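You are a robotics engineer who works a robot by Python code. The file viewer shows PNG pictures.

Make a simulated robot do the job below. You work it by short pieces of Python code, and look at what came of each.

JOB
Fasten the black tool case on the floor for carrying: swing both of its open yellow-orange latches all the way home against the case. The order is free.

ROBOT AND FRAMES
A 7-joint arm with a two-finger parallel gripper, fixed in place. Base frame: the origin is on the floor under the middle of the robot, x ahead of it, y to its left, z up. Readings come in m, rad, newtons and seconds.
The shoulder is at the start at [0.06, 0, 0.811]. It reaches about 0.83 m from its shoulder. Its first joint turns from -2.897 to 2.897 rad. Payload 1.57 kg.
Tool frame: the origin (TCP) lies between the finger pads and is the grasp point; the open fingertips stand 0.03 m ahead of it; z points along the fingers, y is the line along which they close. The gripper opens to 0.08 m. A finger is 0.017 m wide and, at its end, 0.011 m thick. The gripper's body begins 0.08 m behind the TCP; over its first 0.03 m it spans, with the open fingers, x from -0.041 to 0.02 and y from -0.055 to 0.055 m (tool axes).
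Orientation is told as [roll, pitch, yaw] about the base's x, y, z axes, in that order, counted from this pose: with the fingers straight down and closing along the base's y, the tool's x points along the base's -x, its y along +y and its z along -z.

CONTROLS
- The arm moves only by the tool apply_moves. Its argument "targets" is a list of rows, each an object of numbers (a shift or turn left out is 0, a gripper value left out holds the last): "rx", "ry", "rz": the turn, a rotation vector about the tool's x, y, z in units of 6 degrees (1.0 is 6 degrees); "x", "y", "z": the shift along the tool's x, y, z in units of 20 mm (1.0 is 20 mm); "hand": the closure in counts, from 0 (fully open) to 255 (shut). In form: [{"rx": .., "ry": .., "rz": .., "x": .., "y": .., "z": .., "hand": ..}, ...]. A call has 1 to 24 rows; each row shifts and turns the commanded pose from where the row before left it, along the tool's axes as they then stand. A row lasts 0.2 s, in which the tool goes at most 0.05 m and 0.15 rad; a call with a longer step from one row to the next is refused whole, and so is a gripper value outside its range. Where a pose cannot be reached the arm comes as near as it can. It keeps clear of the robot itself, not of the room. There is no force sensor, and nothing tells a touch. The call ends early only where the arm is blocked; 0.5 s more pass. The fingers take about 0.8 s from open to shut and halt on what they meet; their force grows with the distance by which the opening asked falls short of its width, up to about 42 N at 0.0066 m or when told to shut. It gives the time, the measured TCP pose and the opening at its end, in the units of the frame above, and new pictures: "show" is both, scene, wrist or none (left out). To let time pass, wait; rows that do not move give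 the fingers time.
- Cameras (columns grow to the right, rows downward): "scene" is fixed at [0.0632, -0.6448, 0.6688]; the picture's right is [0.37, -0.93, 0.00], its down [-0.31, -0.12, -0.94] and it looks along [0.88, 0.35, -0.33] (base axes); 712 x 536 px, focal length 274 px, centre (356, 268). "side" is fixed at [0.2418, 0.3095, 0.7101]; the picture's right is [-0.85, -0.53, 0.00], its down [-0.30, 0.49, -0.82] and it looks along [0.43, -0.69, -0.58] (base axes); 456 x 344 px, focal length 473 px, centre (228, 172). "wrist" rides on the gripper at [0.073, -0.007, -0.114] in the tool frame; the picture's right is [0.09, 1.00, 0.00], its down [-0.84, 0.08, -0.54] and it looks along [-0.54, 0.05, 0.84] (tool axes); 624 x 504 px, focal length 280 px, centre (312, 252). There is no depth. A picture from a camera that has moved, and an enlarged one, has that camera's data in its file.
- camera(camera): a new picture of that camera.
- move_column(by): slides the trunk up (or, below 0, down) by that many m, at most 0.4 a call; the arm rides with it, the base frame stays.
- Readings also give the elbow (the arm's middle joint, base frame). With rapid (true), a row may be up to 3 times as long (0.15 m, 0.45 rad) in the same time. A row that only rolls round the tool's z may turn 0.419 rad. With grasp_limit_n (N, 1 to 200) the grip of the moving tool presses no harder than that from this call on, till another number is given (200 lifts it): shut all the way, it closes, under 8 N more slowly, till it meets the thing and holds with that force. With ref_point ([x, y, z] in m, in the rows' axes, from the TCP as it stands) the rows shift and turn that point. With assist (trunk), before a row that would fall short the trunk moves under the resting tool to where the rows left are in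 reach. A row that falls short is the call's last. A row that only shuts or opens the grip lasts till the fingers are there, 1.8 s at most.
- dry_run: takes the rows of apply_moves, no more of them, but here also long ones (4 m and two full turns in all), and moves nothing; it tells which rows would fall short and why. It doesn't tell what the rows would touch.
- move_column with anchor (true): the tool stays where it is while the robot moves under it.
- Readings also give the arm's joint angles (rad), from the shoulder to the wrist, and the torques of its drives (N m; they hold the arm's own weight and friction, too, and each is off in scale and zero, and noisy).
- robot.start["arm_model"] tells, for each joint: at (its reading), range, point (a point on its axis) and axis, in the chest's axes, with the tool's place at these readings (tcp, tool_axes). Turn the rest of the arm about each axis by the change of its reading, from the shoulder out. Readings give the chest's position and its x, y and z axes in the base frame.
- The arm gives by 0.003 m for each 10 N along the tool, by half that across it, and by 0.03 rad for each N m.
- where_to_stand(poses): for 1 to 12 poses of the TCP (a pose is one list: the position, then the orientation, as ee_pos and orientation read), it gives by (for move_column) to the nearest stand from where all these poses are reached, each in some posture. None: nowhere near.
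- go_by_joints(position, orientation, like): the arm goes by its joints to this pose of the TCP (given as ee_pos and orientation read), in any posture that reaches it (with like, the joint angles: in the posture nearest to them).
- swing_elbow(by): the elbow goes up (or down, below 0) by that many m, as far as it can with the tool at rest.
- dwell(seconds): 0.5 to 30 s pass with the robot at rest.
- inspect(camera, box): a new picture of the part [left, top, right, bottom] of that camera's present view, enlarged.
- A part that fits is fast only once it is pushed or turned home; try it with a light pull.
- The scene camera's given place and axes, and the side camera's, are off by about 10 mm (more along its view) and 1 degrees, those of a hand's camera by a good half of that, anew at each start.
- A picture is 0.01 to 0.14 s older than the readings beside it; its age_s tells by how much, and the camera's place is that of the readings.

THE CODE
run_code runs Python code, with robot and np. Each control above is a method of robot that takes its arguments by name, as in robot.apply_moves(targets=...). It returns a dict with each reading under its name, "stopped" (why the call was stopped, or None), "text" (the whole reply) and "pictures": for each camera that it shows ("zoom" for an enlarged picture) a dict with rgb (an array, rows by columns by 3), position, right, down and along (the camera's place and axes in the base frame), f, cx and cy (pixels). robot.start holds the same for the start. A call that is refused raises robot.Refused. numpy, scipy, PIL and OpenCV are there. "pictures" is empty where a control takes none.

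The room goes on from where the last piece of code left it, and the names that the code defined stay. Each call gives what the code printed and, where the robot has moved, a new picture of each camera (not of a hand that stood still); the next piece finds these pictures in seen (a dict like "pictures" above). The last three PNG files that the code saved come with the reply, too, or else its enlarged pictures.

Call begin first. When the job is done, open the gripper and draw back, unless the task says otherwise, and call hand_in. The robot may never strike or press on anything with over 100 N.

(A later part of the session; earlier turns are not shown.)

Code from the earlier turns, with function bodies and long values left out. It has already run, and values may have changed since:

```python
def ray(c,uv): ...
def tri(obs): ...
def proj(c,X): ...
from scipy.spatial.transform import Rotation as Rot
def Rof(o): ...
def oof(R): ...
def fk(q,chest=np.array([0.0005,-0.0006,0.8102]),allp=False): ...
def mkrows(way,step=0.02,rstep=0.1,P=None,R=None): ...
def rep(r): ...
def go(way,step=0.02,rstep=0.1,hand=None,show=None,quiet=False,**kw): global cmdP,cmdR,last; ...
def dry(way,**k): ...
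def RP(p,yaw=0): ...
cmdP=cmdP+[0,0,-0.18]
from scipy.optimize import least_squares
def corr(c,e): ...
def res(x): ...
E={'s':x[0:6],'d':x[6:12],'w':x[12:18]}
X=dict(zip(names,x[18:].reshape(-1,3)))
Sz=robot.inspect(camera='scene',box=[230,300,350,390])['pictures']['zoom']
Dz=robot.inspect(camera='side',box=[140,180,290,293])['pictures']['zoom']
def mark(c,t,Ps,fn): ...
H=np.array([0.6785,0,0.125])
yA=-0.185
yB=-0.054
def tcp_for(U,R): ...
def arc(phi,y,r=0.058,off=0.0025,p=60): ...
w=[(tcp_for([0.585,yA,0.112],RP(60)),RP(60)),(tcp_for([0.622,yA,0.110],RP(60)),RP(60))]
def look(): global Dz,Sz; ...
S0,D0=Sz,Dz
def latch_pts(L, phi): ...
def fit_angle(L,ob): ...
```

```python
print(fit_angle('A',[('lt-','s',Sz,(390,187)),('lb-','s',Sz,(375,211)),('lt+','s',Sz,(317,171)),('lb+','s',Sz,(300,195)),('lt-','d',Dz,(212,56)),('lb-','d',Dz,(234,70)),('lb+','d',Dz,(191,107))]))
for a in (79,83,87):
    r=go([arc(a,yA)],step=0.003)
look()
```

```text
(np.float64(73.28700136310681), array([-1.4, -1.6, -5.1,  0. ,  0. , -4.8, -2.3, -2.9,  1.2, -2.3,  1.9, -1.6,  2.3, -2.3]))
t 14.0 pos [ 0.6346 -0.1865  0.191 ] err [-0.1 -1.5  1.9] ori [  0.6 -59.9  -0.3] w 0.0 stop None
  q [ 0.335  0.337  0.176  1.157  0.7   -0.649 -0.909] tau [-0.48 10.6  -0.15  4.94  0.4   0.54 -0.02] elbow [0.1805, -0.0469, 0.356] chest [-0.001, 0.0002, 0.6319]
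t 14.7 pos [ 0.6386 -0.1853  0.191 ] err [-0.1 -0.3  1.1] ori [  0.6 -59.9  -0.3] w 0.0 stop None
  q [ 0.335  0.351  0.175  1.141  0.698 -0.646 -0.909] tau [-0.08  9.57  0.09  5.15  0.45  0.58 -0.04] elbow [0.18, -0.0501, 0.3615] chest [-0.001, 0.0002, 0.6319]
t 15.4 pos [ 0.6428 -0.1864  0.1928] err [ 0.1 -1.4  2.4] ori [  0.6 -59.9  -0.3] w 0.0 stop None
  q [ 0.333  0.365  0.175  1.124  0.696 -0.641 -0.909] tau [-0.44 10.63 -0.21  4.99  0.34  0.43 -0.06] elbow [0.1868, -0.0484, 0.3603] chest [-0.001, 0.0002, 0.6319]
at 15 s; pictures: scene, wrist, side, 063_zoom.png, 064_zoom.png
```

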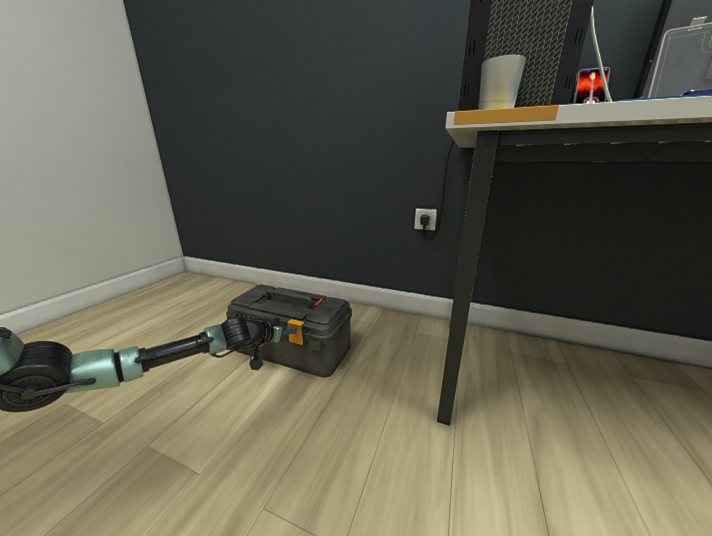

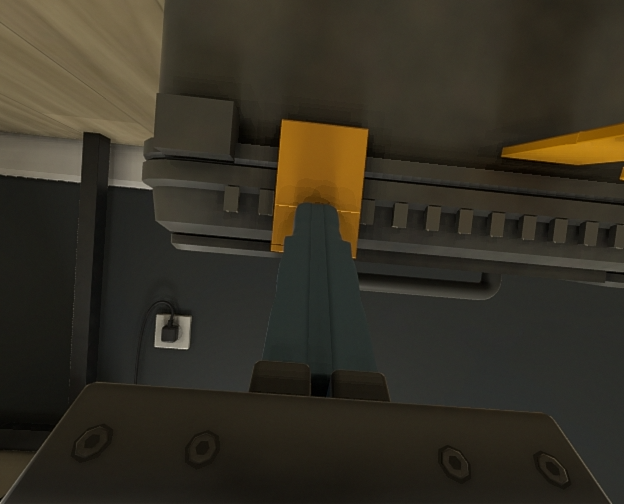

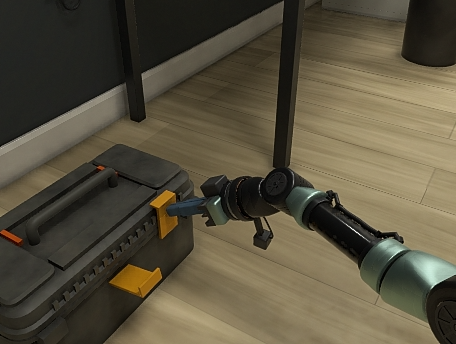

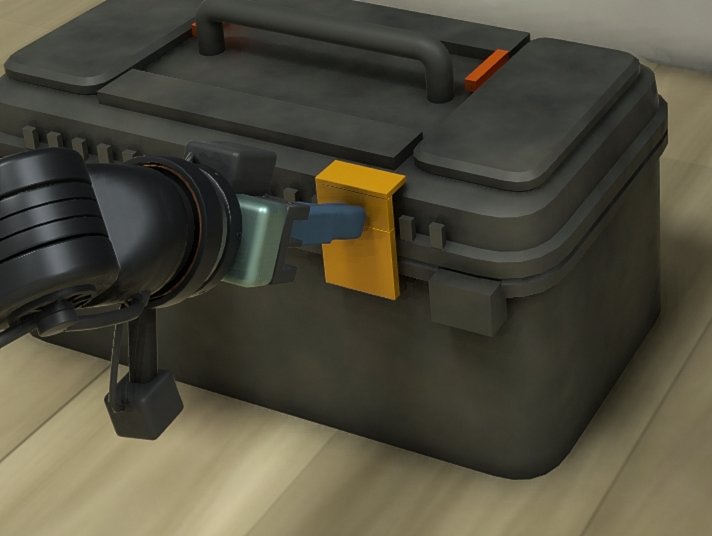

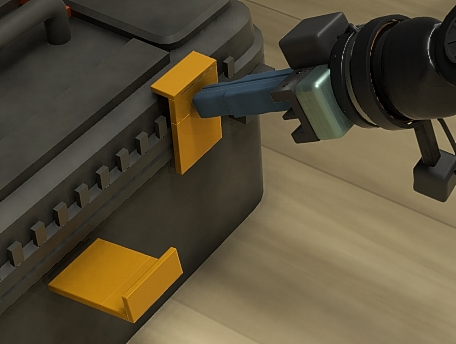

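```python
print(fit_angle('A',[('lt-','s',Sz,(406,176)),('lb-','s',Sz,(391,196)),('lt+','s',Sz,(335,160)),('lb+','s',Sz,(316,179)),('lt-','d',Dz,(193,51)),('lb-','d',Dz,(216,60)),('lb+','d',Dz,(173,96))]))
import cv2
def ycount(c):
    h=cv2.cvtColor(c['rgb'],cv2.COLOR_RGB2HSV);return (h[...,1]>170)&(h[...,0]>14)&(h[...,0]<28)&(h[...,2]>80)
def shift(a,b,box):
    l,t,r_,bt=box
    A=cv2.cvtColor(a['rgb'],cv2.COLOR_RGB2GRAY)[t:bt,l:r_].astype(np.float32);B=cv2.cvtColor(b['rgb'],cv2.COLOR_RGB2GRAY)[t:bt,l:r_].astype(np.float32)
    A=cv2.GaussianBlur(A,(0,0),1);B=cv2.GaussianBlur(B,(0,0),1)
    M=np.eye(2,3,dtype=np.float32)
    cc,M=cv2.findTransformECC(A,B,M,cv2.MOTION_TRANSLATION);return M[:,2].round(2)
def state():
    look()
    m=ycount(Dz);m2=m[:190,130:];vs,us=np.nonzero(m2)
    print('  A side: leftmost',us.min()+130,'top',vs.min(),' case shift scene',shift(S0,Sz,(420,20,690,200)),'side',shift(D0,Dz,(0,0,140,110)))
state()
for a in (90,92.5,95):
    r=go([arc(a,yA)],step=0.003);state()
```

```text
(np.float64(85.84766483728997), array([-2.2, -3.1, -6.5, -4.2, -1.5, -5.8, -2.7, -5.5,  2.2, -3.3,  2. , -2.3,  1.6, -2.6]))
  A side: leftmost 152 top 51  case shift scene [0. 0.] side [-0.04 -0.01]
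t 16.1 pos [ 0.6444 -0.1873  0.1926] err [-1.4 -2.3  2. ] ori [  0.6 -59.9  -0.3] w 0.0 stop None
  q [ 0.333  0.374  0.175  1.112  0.698 -0.639 -0.913] tau [-0.98 11.54 -0.5   5.56  0.46  0.6   0.04] elbow [0.1879, -0.0504, 0.3643] chest [-0.001, 0.0002, 0.6319]
  A side: leftmost 151 top 51  case shift scene [ 0.66 -0.69] side [-0.88 -0.51]
t 16.7 pos [ 0.6456 -0.1872  0.1916] err [-2.7 -2.2  0.9] ori [  0.5 -59.8  -0.4] w 0.0 stop None
  q [ 0.335  0.382  0.173  1.098  0.7   -0.634 -0.918] tau [-1.68 12.29 -0.71  5.13  0.45  0.64  0.02] elbow [0.1929, -0.0517, 0.3625] chest [-0.001, 0.0002, 0.6319]
  A side: leftmost 148 top 50  case shift scene [ 2.04 -2.28] side [-2.95 -1.71]
t 17.2 pos [ 0.6488 -0.1873  0.1915] err [-2.  -2.3  0.9] ori [  0.5 -59.8  -0.5] w 0.0 stop None
  q [ 0.335  0.393  0.173  1.082  0.702 -0.628 -0.92 ] tau [-1.78 11.49 -1.02  5.15  0.51  0.5  -0.03] elbow [0.1945, -0.0531, 0.3652] chest [-0.001, 0.0002, 0.6319]
  A side: leftmost 147 top 47  case shift scene [ 3.41 -4.33] side [-5.59 -2.77]
at 17 s; pictures: scene, wrist, side, 073_zoom.png, 075_zoom.png, 076_zoom.png
```

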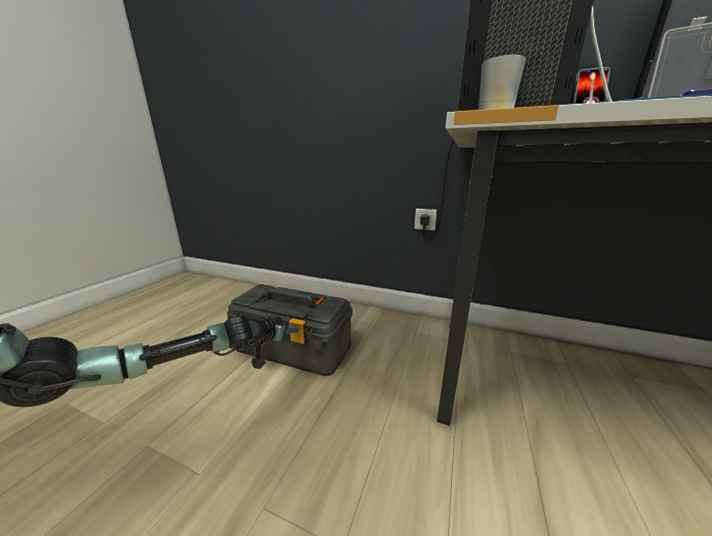

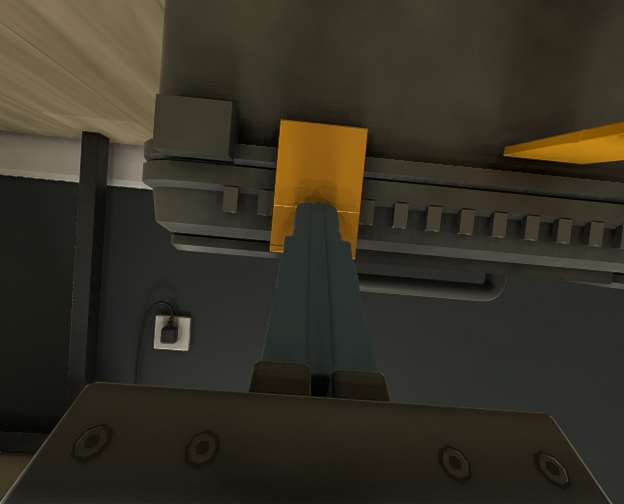

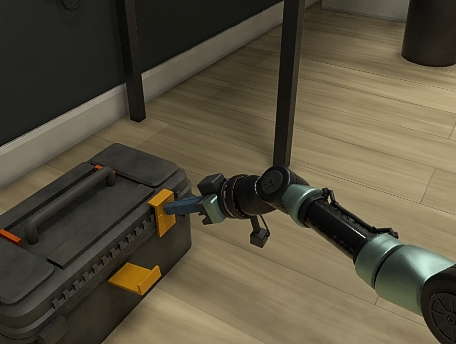

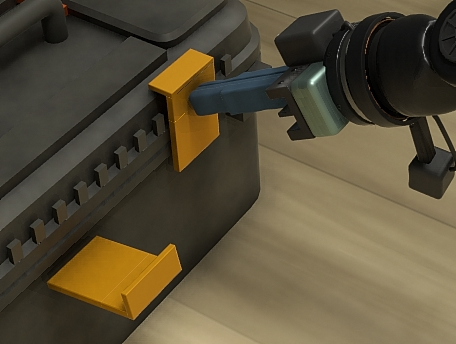

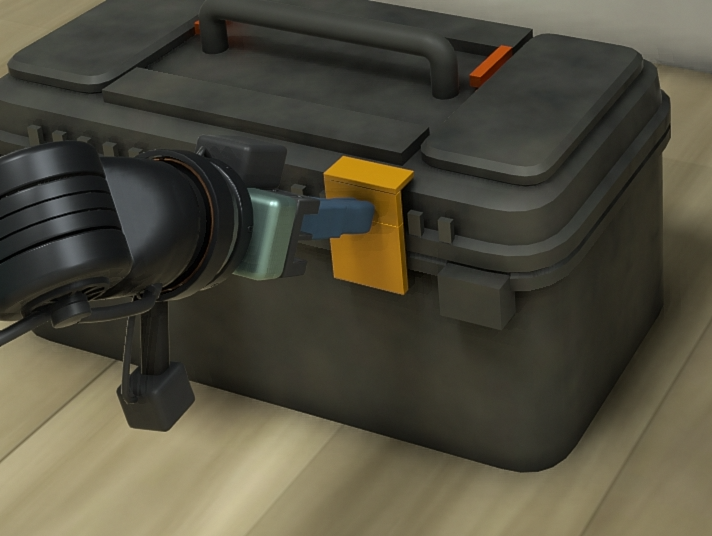

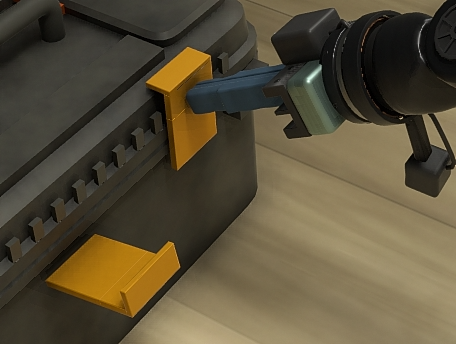

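```python
r=go([(cmdP+[-0.05,0,0.0],RP(60))],step=0.008)
state()
Sz2=robot.inspect(camera='scene',box=[270,305,330,355])['pictures']['zoom']
Dz2=robot.inspect(camera='side',box=[130,175,206,245])['pictures']['zoom']
```

```text
t 19.2 pos [ 0.6011 -0.1871  0.193 ] err [ 0.3 -2.1  2.4] ori [  0.5 -59.9  -0.3] w 0.0 stop None
  q [ 0.349  0.223  0.185  1.319  0.702 -0.705 -0.892] tau [-0.32  8.91 -0.08  5.26  0.43  0.48  0.01] elbow [0.1464, -0.0372, 0.3413] chest [-0.001, 0.0002, 0.6319]
  A side: leftmost 147 top 48  case shift scene [ 3.44 -4.33] side [-5.66 -2.85]
at 19 s; pictures: scene, wrist, side, 080_zoom.png, 081_zoom.png, 082_zoom.png
```

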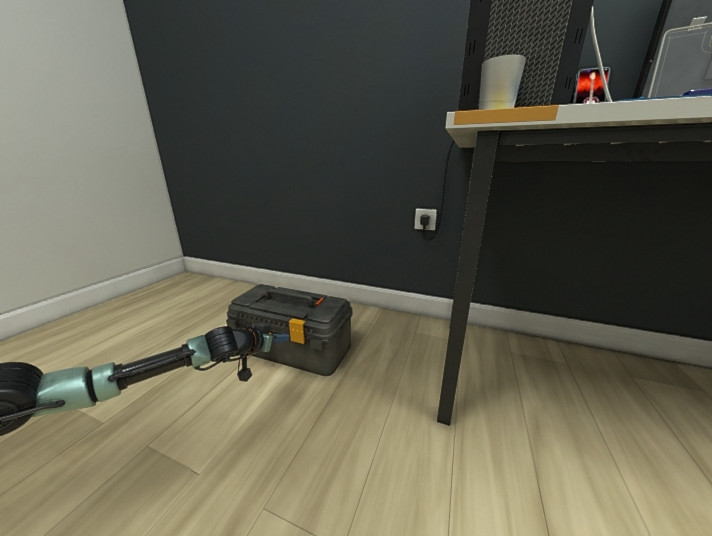

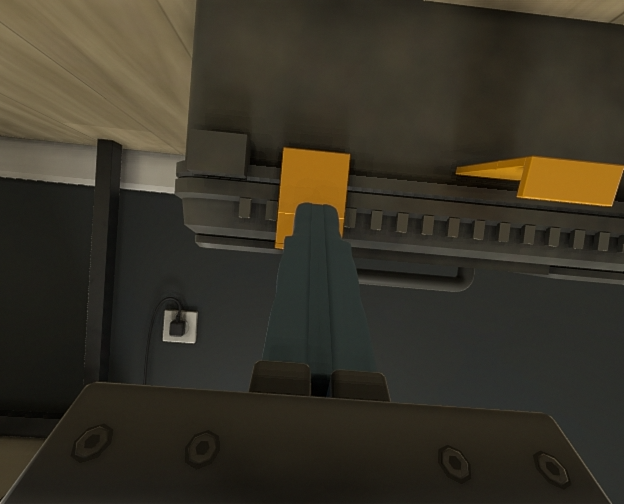

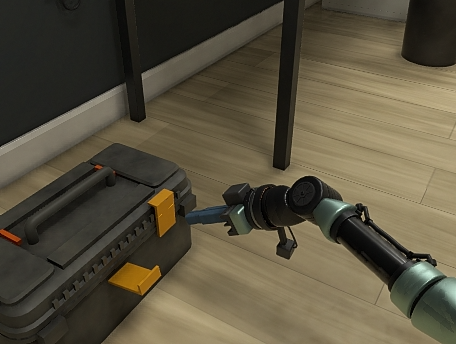

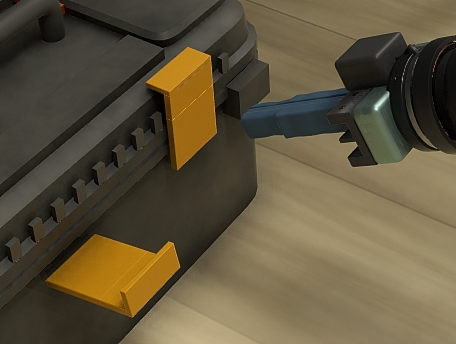

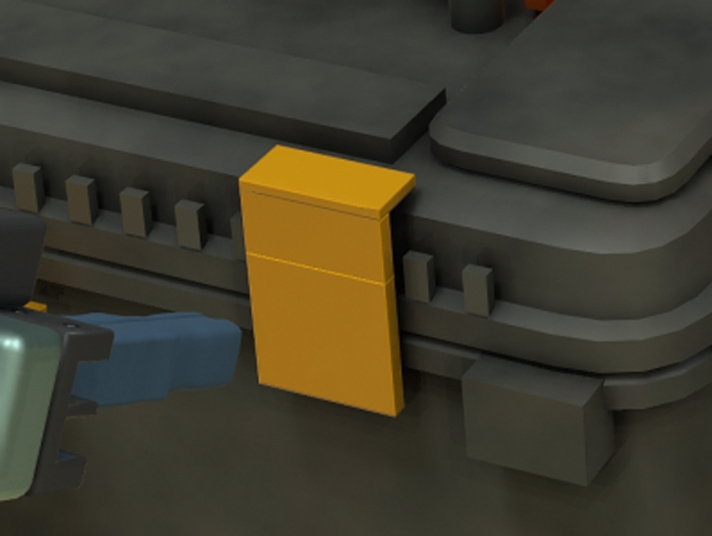

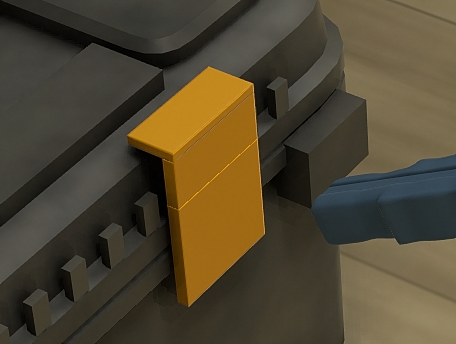

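```python
cs=corr(Sz2,E['s']);cd=corr(Dz2,E['d'])
Q={'top-':[(379,209),(253,84)],'top+':[(239,180),(172,153)],'bot-':[(395,416),(265,234)],'bot+':[(259,383),(189,306)],'lip-':[(415,175),(209,67)],'lip+':[(277,145),(127,135)],
   'bump_t':[(583,402),(366,100)],'bump_b':[(586,487),(368,154)],'bump_t+':[(462,380),(309,154)],'bump_b+':[(467,459),(311,208)]}
T={}
for k,v in Q.items():
    T[k],e=tri([(cs,v[0]),(cd,v[1])]);print(k,T[k],e)
for a,b in (('top-','bot-'),('top+','bot+'),('bump_t','bump_b'),('bump_t+','bump_b+')):
    d=T[a]-T[b];print(a,np.degrees(np.arctan2(d[2],-d[0])),np.linalg.norm(d))
for a,b in (('lip-','top-'),('lip+','top+')):
    d=T[a]-T[b];print(a,np.degrees(np.arctan2(d[2],d[0])),np.linalg.norm(d))
```

```text
top- [ 0.6792 -0.2108  0.1944] [array([-0.1,  0.4]), array([-0.3, -0.3])]
top+ [ 0.6786 -0.163   0.1945] [array([ 0.8, -1.4]), array([0.5, 1.1])]
bot- [ 0.679  -0.2102  0.1222] [array([-0.1,  0.4]), array([-0.3, -0.3])]
bot+ [ 0.6783 -0.1625  0.1225] [array([ 0.3, -0.4]), array([0.1, 0.3])]
lip- [ 0.6993 -0.2106  0.1943] [array([-0. ,  0.2]), array([-0.1, -0.1])]
lip+ [ 0.6988 -0.1627  0.1947] [array([ 0.3, -0.6]), array([0.2, 0.5])]
bump_t [ 0.6767 -0.2763  0.1453] [array([-1.2,  2.6]), array([-1.1, -1.7])]
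bump_b [ 0.6765 -0.2763  0.1168] [array([ 0.2, -0.3]), array([0. , 0.2])]
bump_t+ [ 0.6759 -0.237   0.1443] [array([ 0.2, -0.3]), array([0. , 0.2])]
bump_b+ [ 0.6762 -0.2366  0.1166] [array([ 0.9, -1.7]), array([0.6, 1.1])]
top- 90.14552117320798 0.07220742164444349
top+ 90.23875661297367 0.07203821972034997
bump_t 90.43735116945001 0.02853746012794456
bump_t+ 89.31347159950799 0.02773985089229045
lip- -0.25391682808660804 0.020179152661387773
lip+ 0.6955865705060063 0.020206287423964728
at 19 s; pictures: none, as the robot has not moved
```

```python
H=np.array([0.680,0,0.125])
w=[(tcp_for([0.575,yA,0.175],RP(60)),RP(60)),(tcp_for([0.575,yB,0.125],RP(60)),RP(60)),(tcp_for([0.585,yB,0.112],RP(60)),RP(60)),(tcp_for([0.623,yB,0.110],RP(60)),RP(60))]
dry(w+[arc(a,yB) for a in range(0,100,10)])
r=go(w[:2],step=0.015)
r=go(w[2:],step=0.008)
look()
```

```text
every row is in reach
t 22.3 pos [ 0.5452 -0.0548  0.1345] err [ 0.4 -0.8  1.9] ori [  0.5 -59.9  -0.3] w 0.0 stop None
  q [ 0.204 -0.079 -0.014  1.473  0.45  -0.393 -0.515] tau [-0.34  6.29  0.4   5.08  0.21  0.66 -0.07] elbow [0.0672, 0.0001, 0.3304] chest [-0.001, 0.0002, 0.6319]
t 24.4 pos [ 0.5938 -0.0554  0.1191] err [ 1.  -1.4  1.5] ori [  0.5 -59.9  -0.3] w 0.0 stop None
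  q [ 0.187  0.101 -0.024  1.22   0.485 -0.318 -0.541] tau [-0.77  8.06  0.09  5.49  0.05  0.66  0.04] elbow [0.1176, -0.0105, 0.3383] chest [-0.001, 0.0002, 0.6319]
at 24 s; pictures: scene, wrist, side, 087_zoom.png, 088_zoom.png
```

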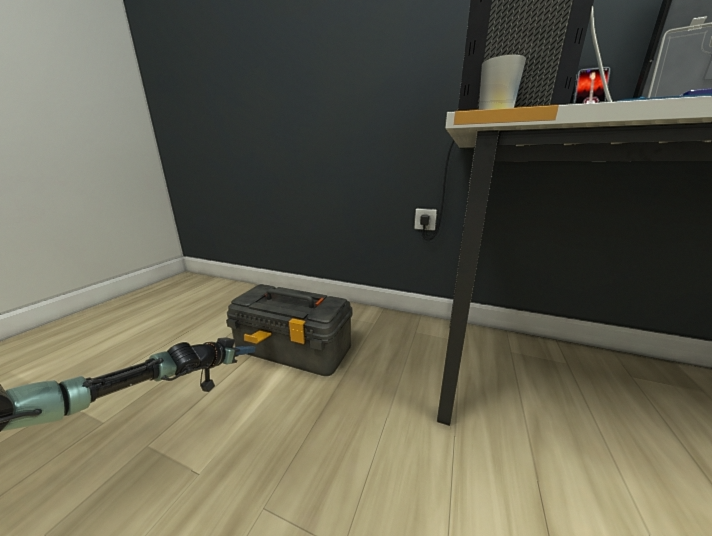

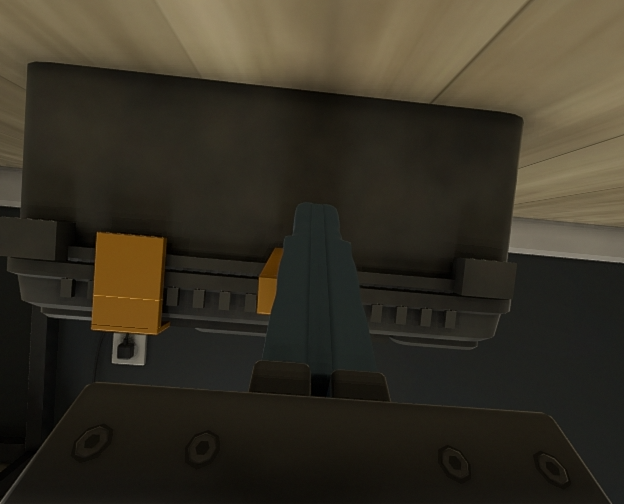

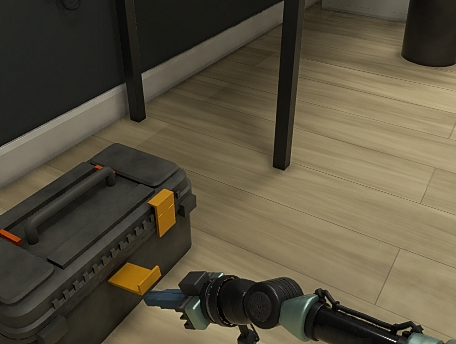

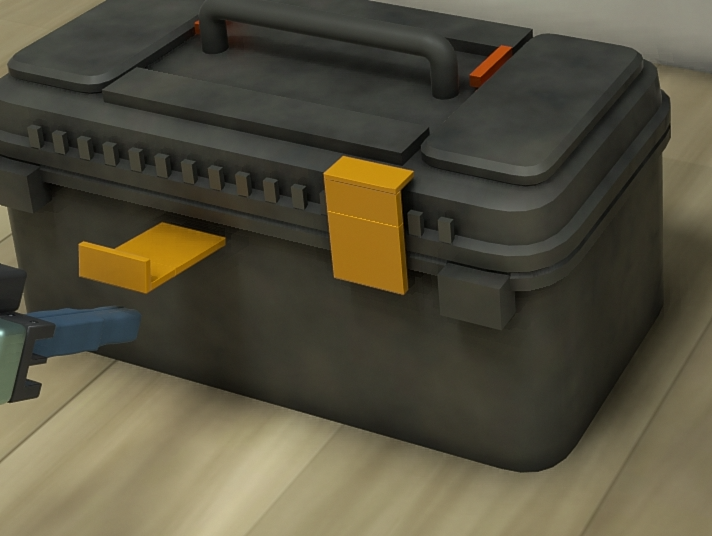

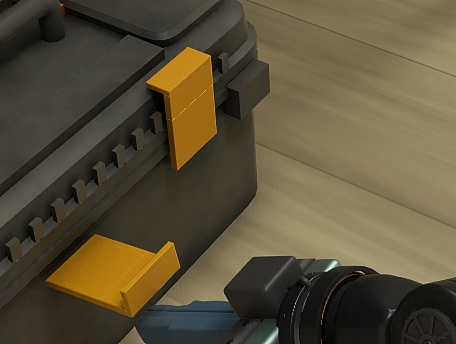

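```python
S1,D1=Sz,Dz
yB=-0.056
r=go([arc(a,yB) for a in range(-5,81,5)],step=0.006)
look();print(shift(S1,Sz,(420,20,690,200)),shift(D1,Dz,(0,0,140,100)))
```

```text
t 28.7 pos [ 0.6368 -0.0564  0.1909] err [-0.4 -0.4  1.6] ori [  0.5 -59.9  -0.3] w 0.0 stop None
  q [ 0.15   0.195 -0.002  1.346  0.272 -0.517 -0.309] tau [-0.33  8.58  0.05  5.39  0.    0.74  0.04] elbow [0.1446, -0.0107, 0.3421] chest [-0.001, 0.0002, 0.6319]
[ 0.   -0.01] [-0.02 -0.02]
at 29 s; pictures: scene, wrist, side, 091_zoom.png, 092_zoom.png
```

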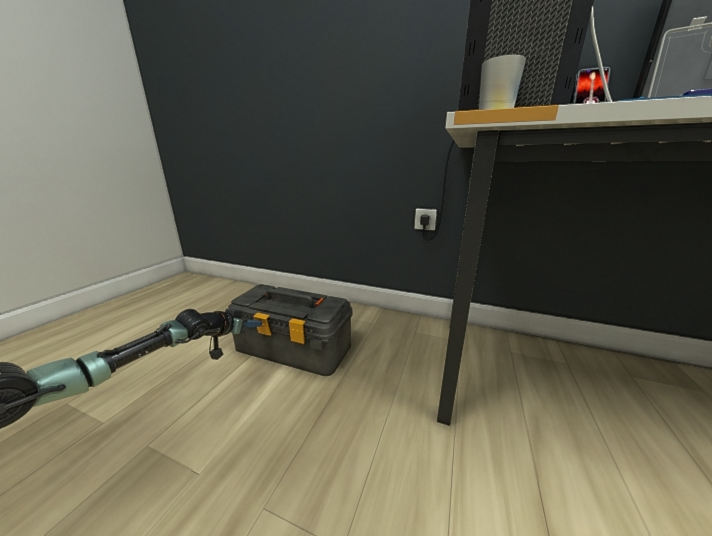

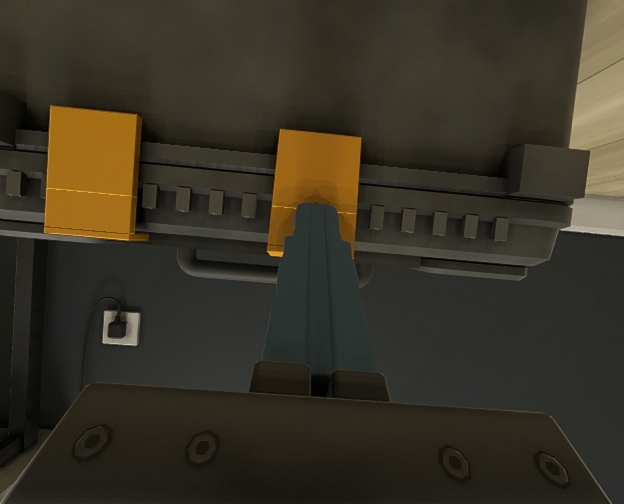

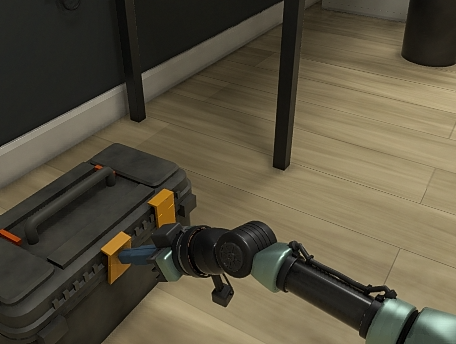

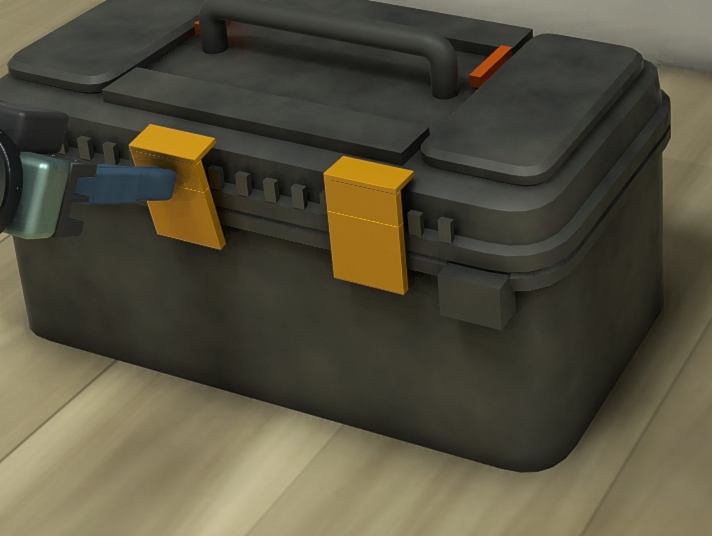

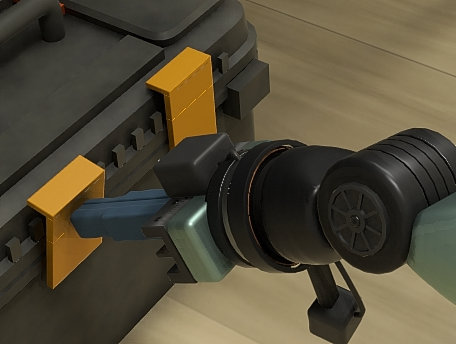

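```python
for a in (84,86,88,90,92,94,96,98):
    r=go([arc(a,yB)],step=0.003);look()
    s=shift(D1,Dz,(0,0,140,100));m=ycount(Dz)[150:,:120];vs,us=np.nonzero(m)
    print(a,'case',s,'B leftmost',us.min(),'top',vs.min()+150)
    if np.linalg.norm(s)>1.2:break
```

```text
t 29.4 pos [ 0.6422 -0.0571  0.1906] err [ 1.  -1.1  0.5] ori [  0.5 -59.9  -0.3] w 0.0 stop None
  q [ 0.15   0.213 -0.002  1.325  0.272 -0.515 -0.311] tau [ 0.2   9.36  0.14  5.64  0.14  0.77 -0.05] elbow [0.1518, -0.0139, 0.3436] chest [-0.001, 0.0002, 0.6319]
84 case [-0.01 -0.03] B leftmost 13 top 151
t 30.0 pos [ 0.6431 -0.0565  0.1922] err [-0.1 -0.5  1.9] ori [  0.5 -59.9  -0.3] w 0.0 stop None
  q [ 0.148  0.216 -0.002  1.321  0.271 -0.513 -0.307] tau [-0.5   9.26  0.13  5.31  0.11  0.77 -0.05] elbow [0.1548, -0.0165, 0.3462] chest [-0.001, 0.0002, 0.6319]
86 case [-0.01 -0.02] B leftmost 13 top 151
t 30.5 pos [ 0.6452 -0.0562  0.191 ] err [-0.  -0.2  0.5] ori [  0.5 -59.9  -0.3] w 0.0 stop None
  q [ 0.148  0.225 -0.002  1.311  0.271 -0.511 -0.307] tau [-0.58  9.26  0.19  5.12  0.07  0.75  0.02] elbow [0.1548, -0.0136, 0.3465] chest [-0.001, 0.0002, 0.6319]
88 case [-0.06 -0.13] B leftmost 13 top 151
t 31.1 pos [ 0.6481 -0.0567  0.1922] err [ 0.8 -0.7  1.6] ori [  0.5 -59.8  -0.3] w 0.0 stop None
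  q [ 0.148  0.232 -0.002  1.304  0.269 -0.513 -0.305] tau [-0.8  10.05 -0.2   6.2   0.11  0.94  0.  ] elbow [0.1557, -0.0119, 0.3454] chest [-0.001, 0.0002, 0.6319]
90 case [-0.01 -0.  ] B leftmost 13 top 151
t 31.7 pos [ 0.6484 -0.0575  0.1928] err [-0.9 -1.5  2.1] ori [  0.5 -59.8  -0.3] w 0.0 stop None
  q [ 0.147  0.236 -0.002  1.299  0.269 -0.511 -0.307] tau [-0.4  11.36 -0.1   5.23  0.18  1.2  -0.03] elbow [0.1581, -0.0164, 0.348] chest [-0.001, 0.0002, 0.6319]
92 case [-1.17 -0.5 ] B leftmost 11 top 150
at 32 s; pictures: scene, wrist, side, 105_zoom.png, 107_zoom.png, 108_zoom.png
```

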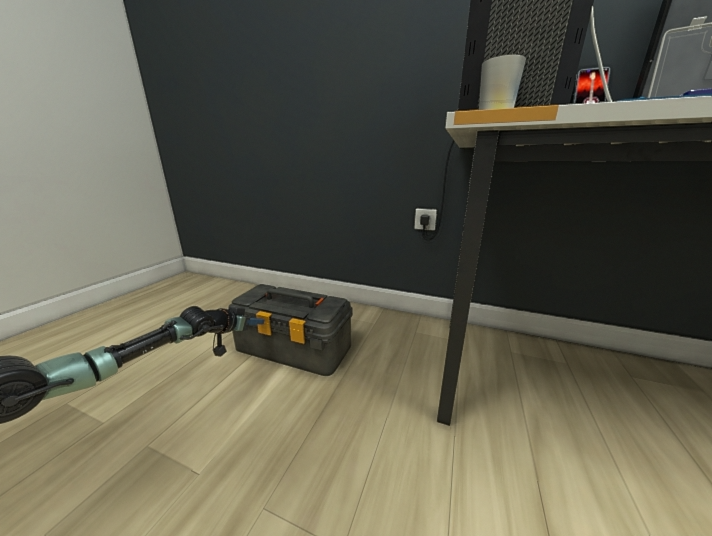

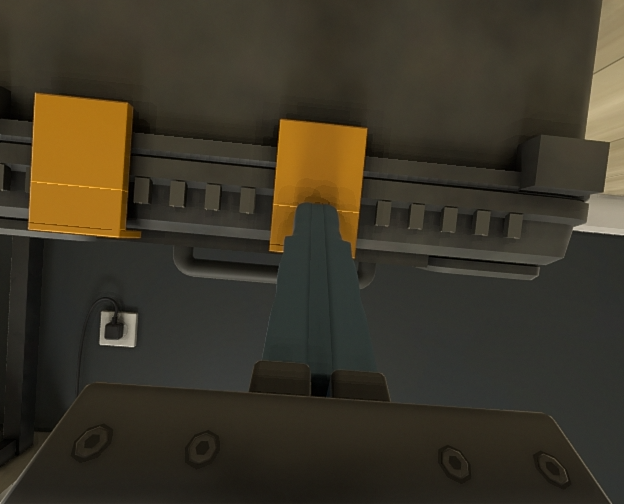

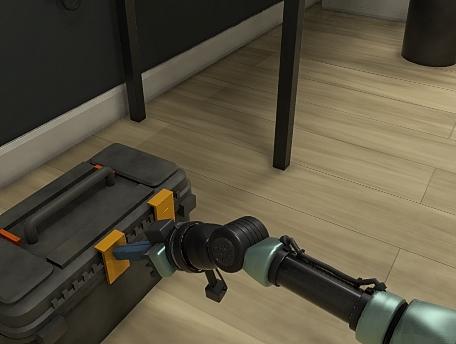

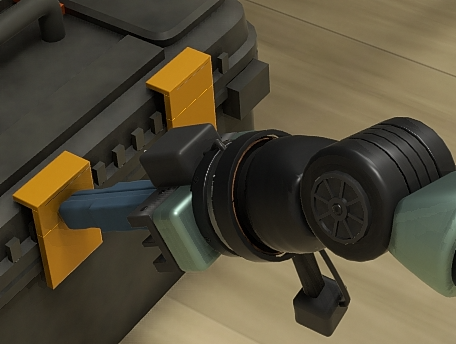

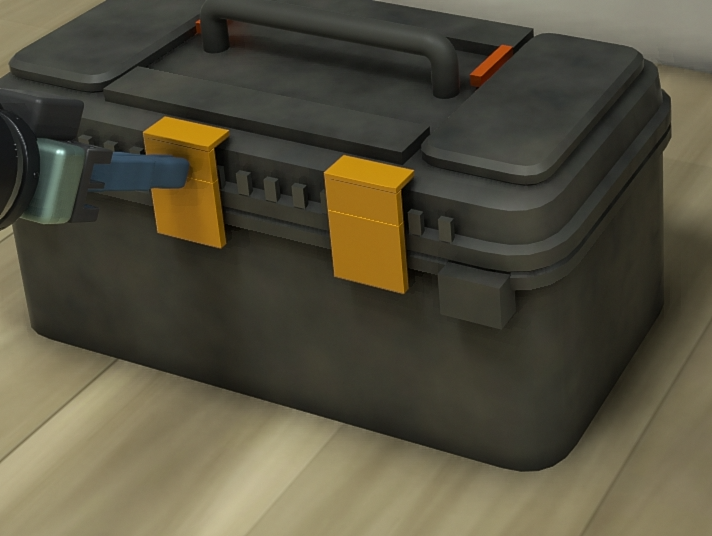

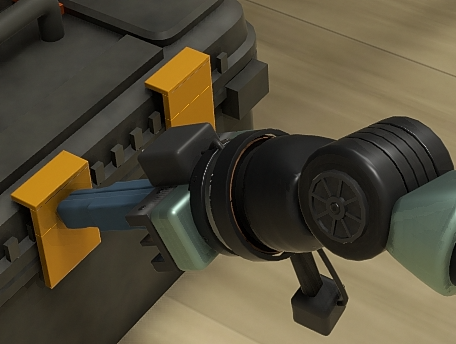

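```python
r=go([(cmdP+[-0.05,0,0.005],RP(60))],step=0.01)
r=go([([0.48,-0.12,0.27],RP(40))],step=0.02,hand=0)
robot.dwell(seconds=3)
Sz3=robot.inspect(camera='scene',box=[240,298,320,358])['pictures']['zoom']
Dz3=robot.inspect(camera='side',box=[80,185,190,290])['pictures']['zoom']
```

```text
t 33.3 pos [ 0.6002 -0.0571  0.1988] err [ 0.9 -1.1  3.1] ori [  0.4 -59.8  -0.4] w 0.0 stop None
  q [ 0.161  0.066  0.007  1.532  0.274 -0.576 -0.312] tau [ 0.14  7.47  0.27  5.35  0.16  0.7  -0.05] elbow [0.1125, -0.0077, 0.3352] chest [-0.001, 0.0002, 0.6319]
t 35.3 pos [ 0.4801 -0.1193  0.2705] err [0.1 0.7 0.5] ori [ -0.4 -39.9   0.2] w 0.0801 stop None
  q [ 0.274 -0.03   0.129  2.086  0.258 -1.403 -0.36 ] tau [-0.26  6.4   0.19  4.96  0.15  0.44 -0.03] elbow [0.0771, -0.0102, 0.329] chest [-0.001, 0.0002, 0.6319]
at 38 s; pictures: scene, wrist, side, 113_zoom.png, 114_zoom.png
```

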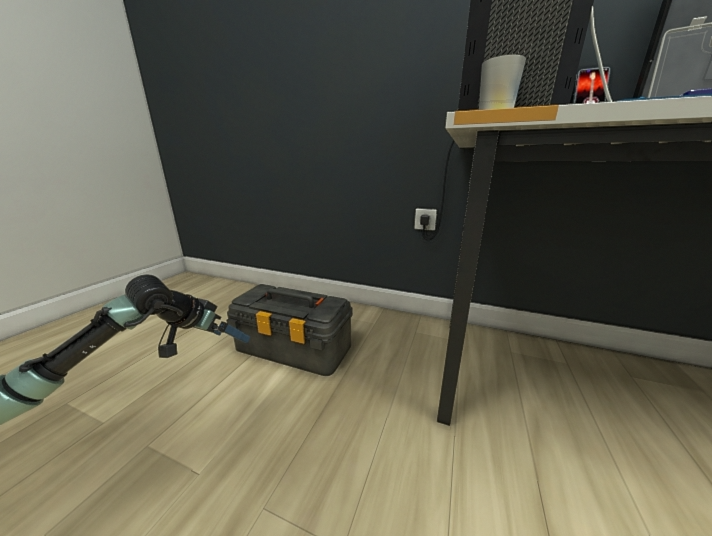

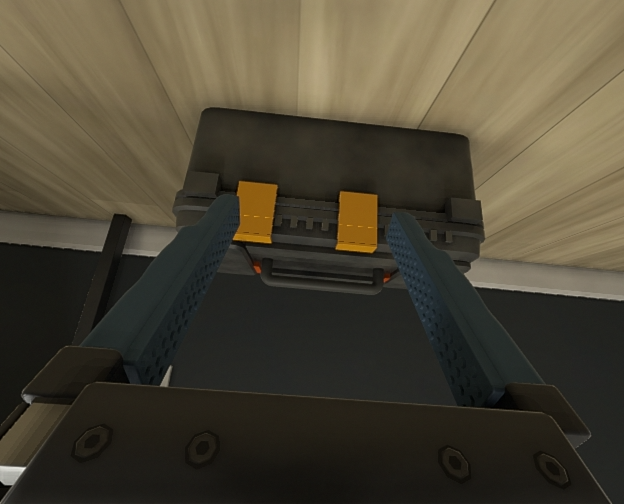

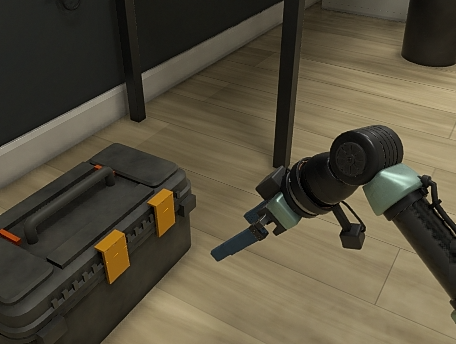

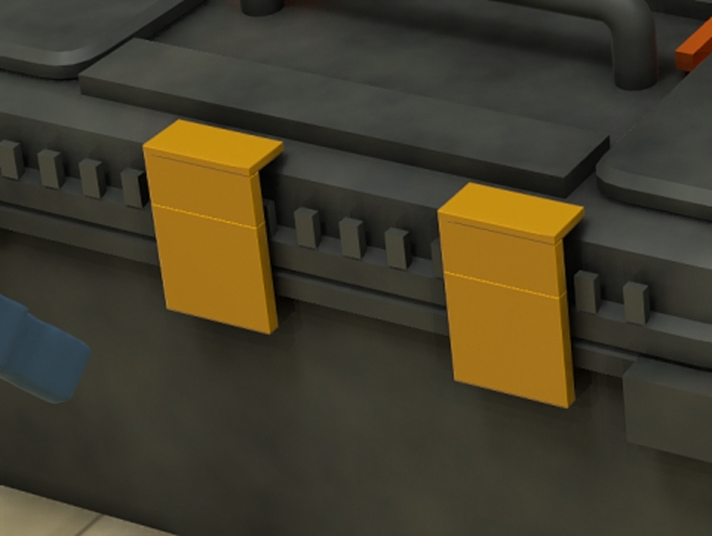

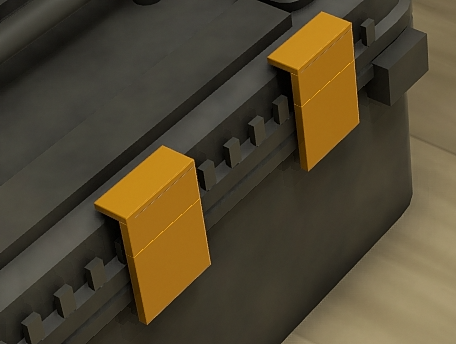

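```python
cs=corr(Sz3,E['s']);cd=corr(Dz3,E['d'])
Q={'A-':[[(555,237),(351,23)],[(568,408),(359,123)]],'A+':[[(439,210),(297,69)],[(454,380),(308,171)]],
   'B-':[[(249,169),(194,160)],[(270,334),(211,264)]],'B+':[[(143,145),(127,218)],[(166,309),(146,324)]]}
for k,(t,b) in Q.items():
    a,e1=tri([(cs,t[0]),(cd,t[1])]);c,e2=tri([(cs,b[0]),(cd,b[1])]);d=a-c
    print(k,a,c,round(np.degrees(np.arctan2(d[2],-d[0])),1))
```

```text
A- [ 0.6804 -0.2108  0.1938] [ 0.6802 -0.2101  0.1218] 90.1
A+ [ 0.6798 -0.1629  0.1945] [ 0.6793 -0.1621  0.1223] 90.4
B- [ 0.6785 -0.0805  0.1945] [ 0.6783 -0.08    0.1226] 90.2
B+ [ 0.6774 -0.0328  0.1954] [ 0.6779 -0.0317  0.1228] 89.6
at 38 s; pictures: none, as the robot has not moved
```

Request:
hand_in()

```text
Handed in.
```

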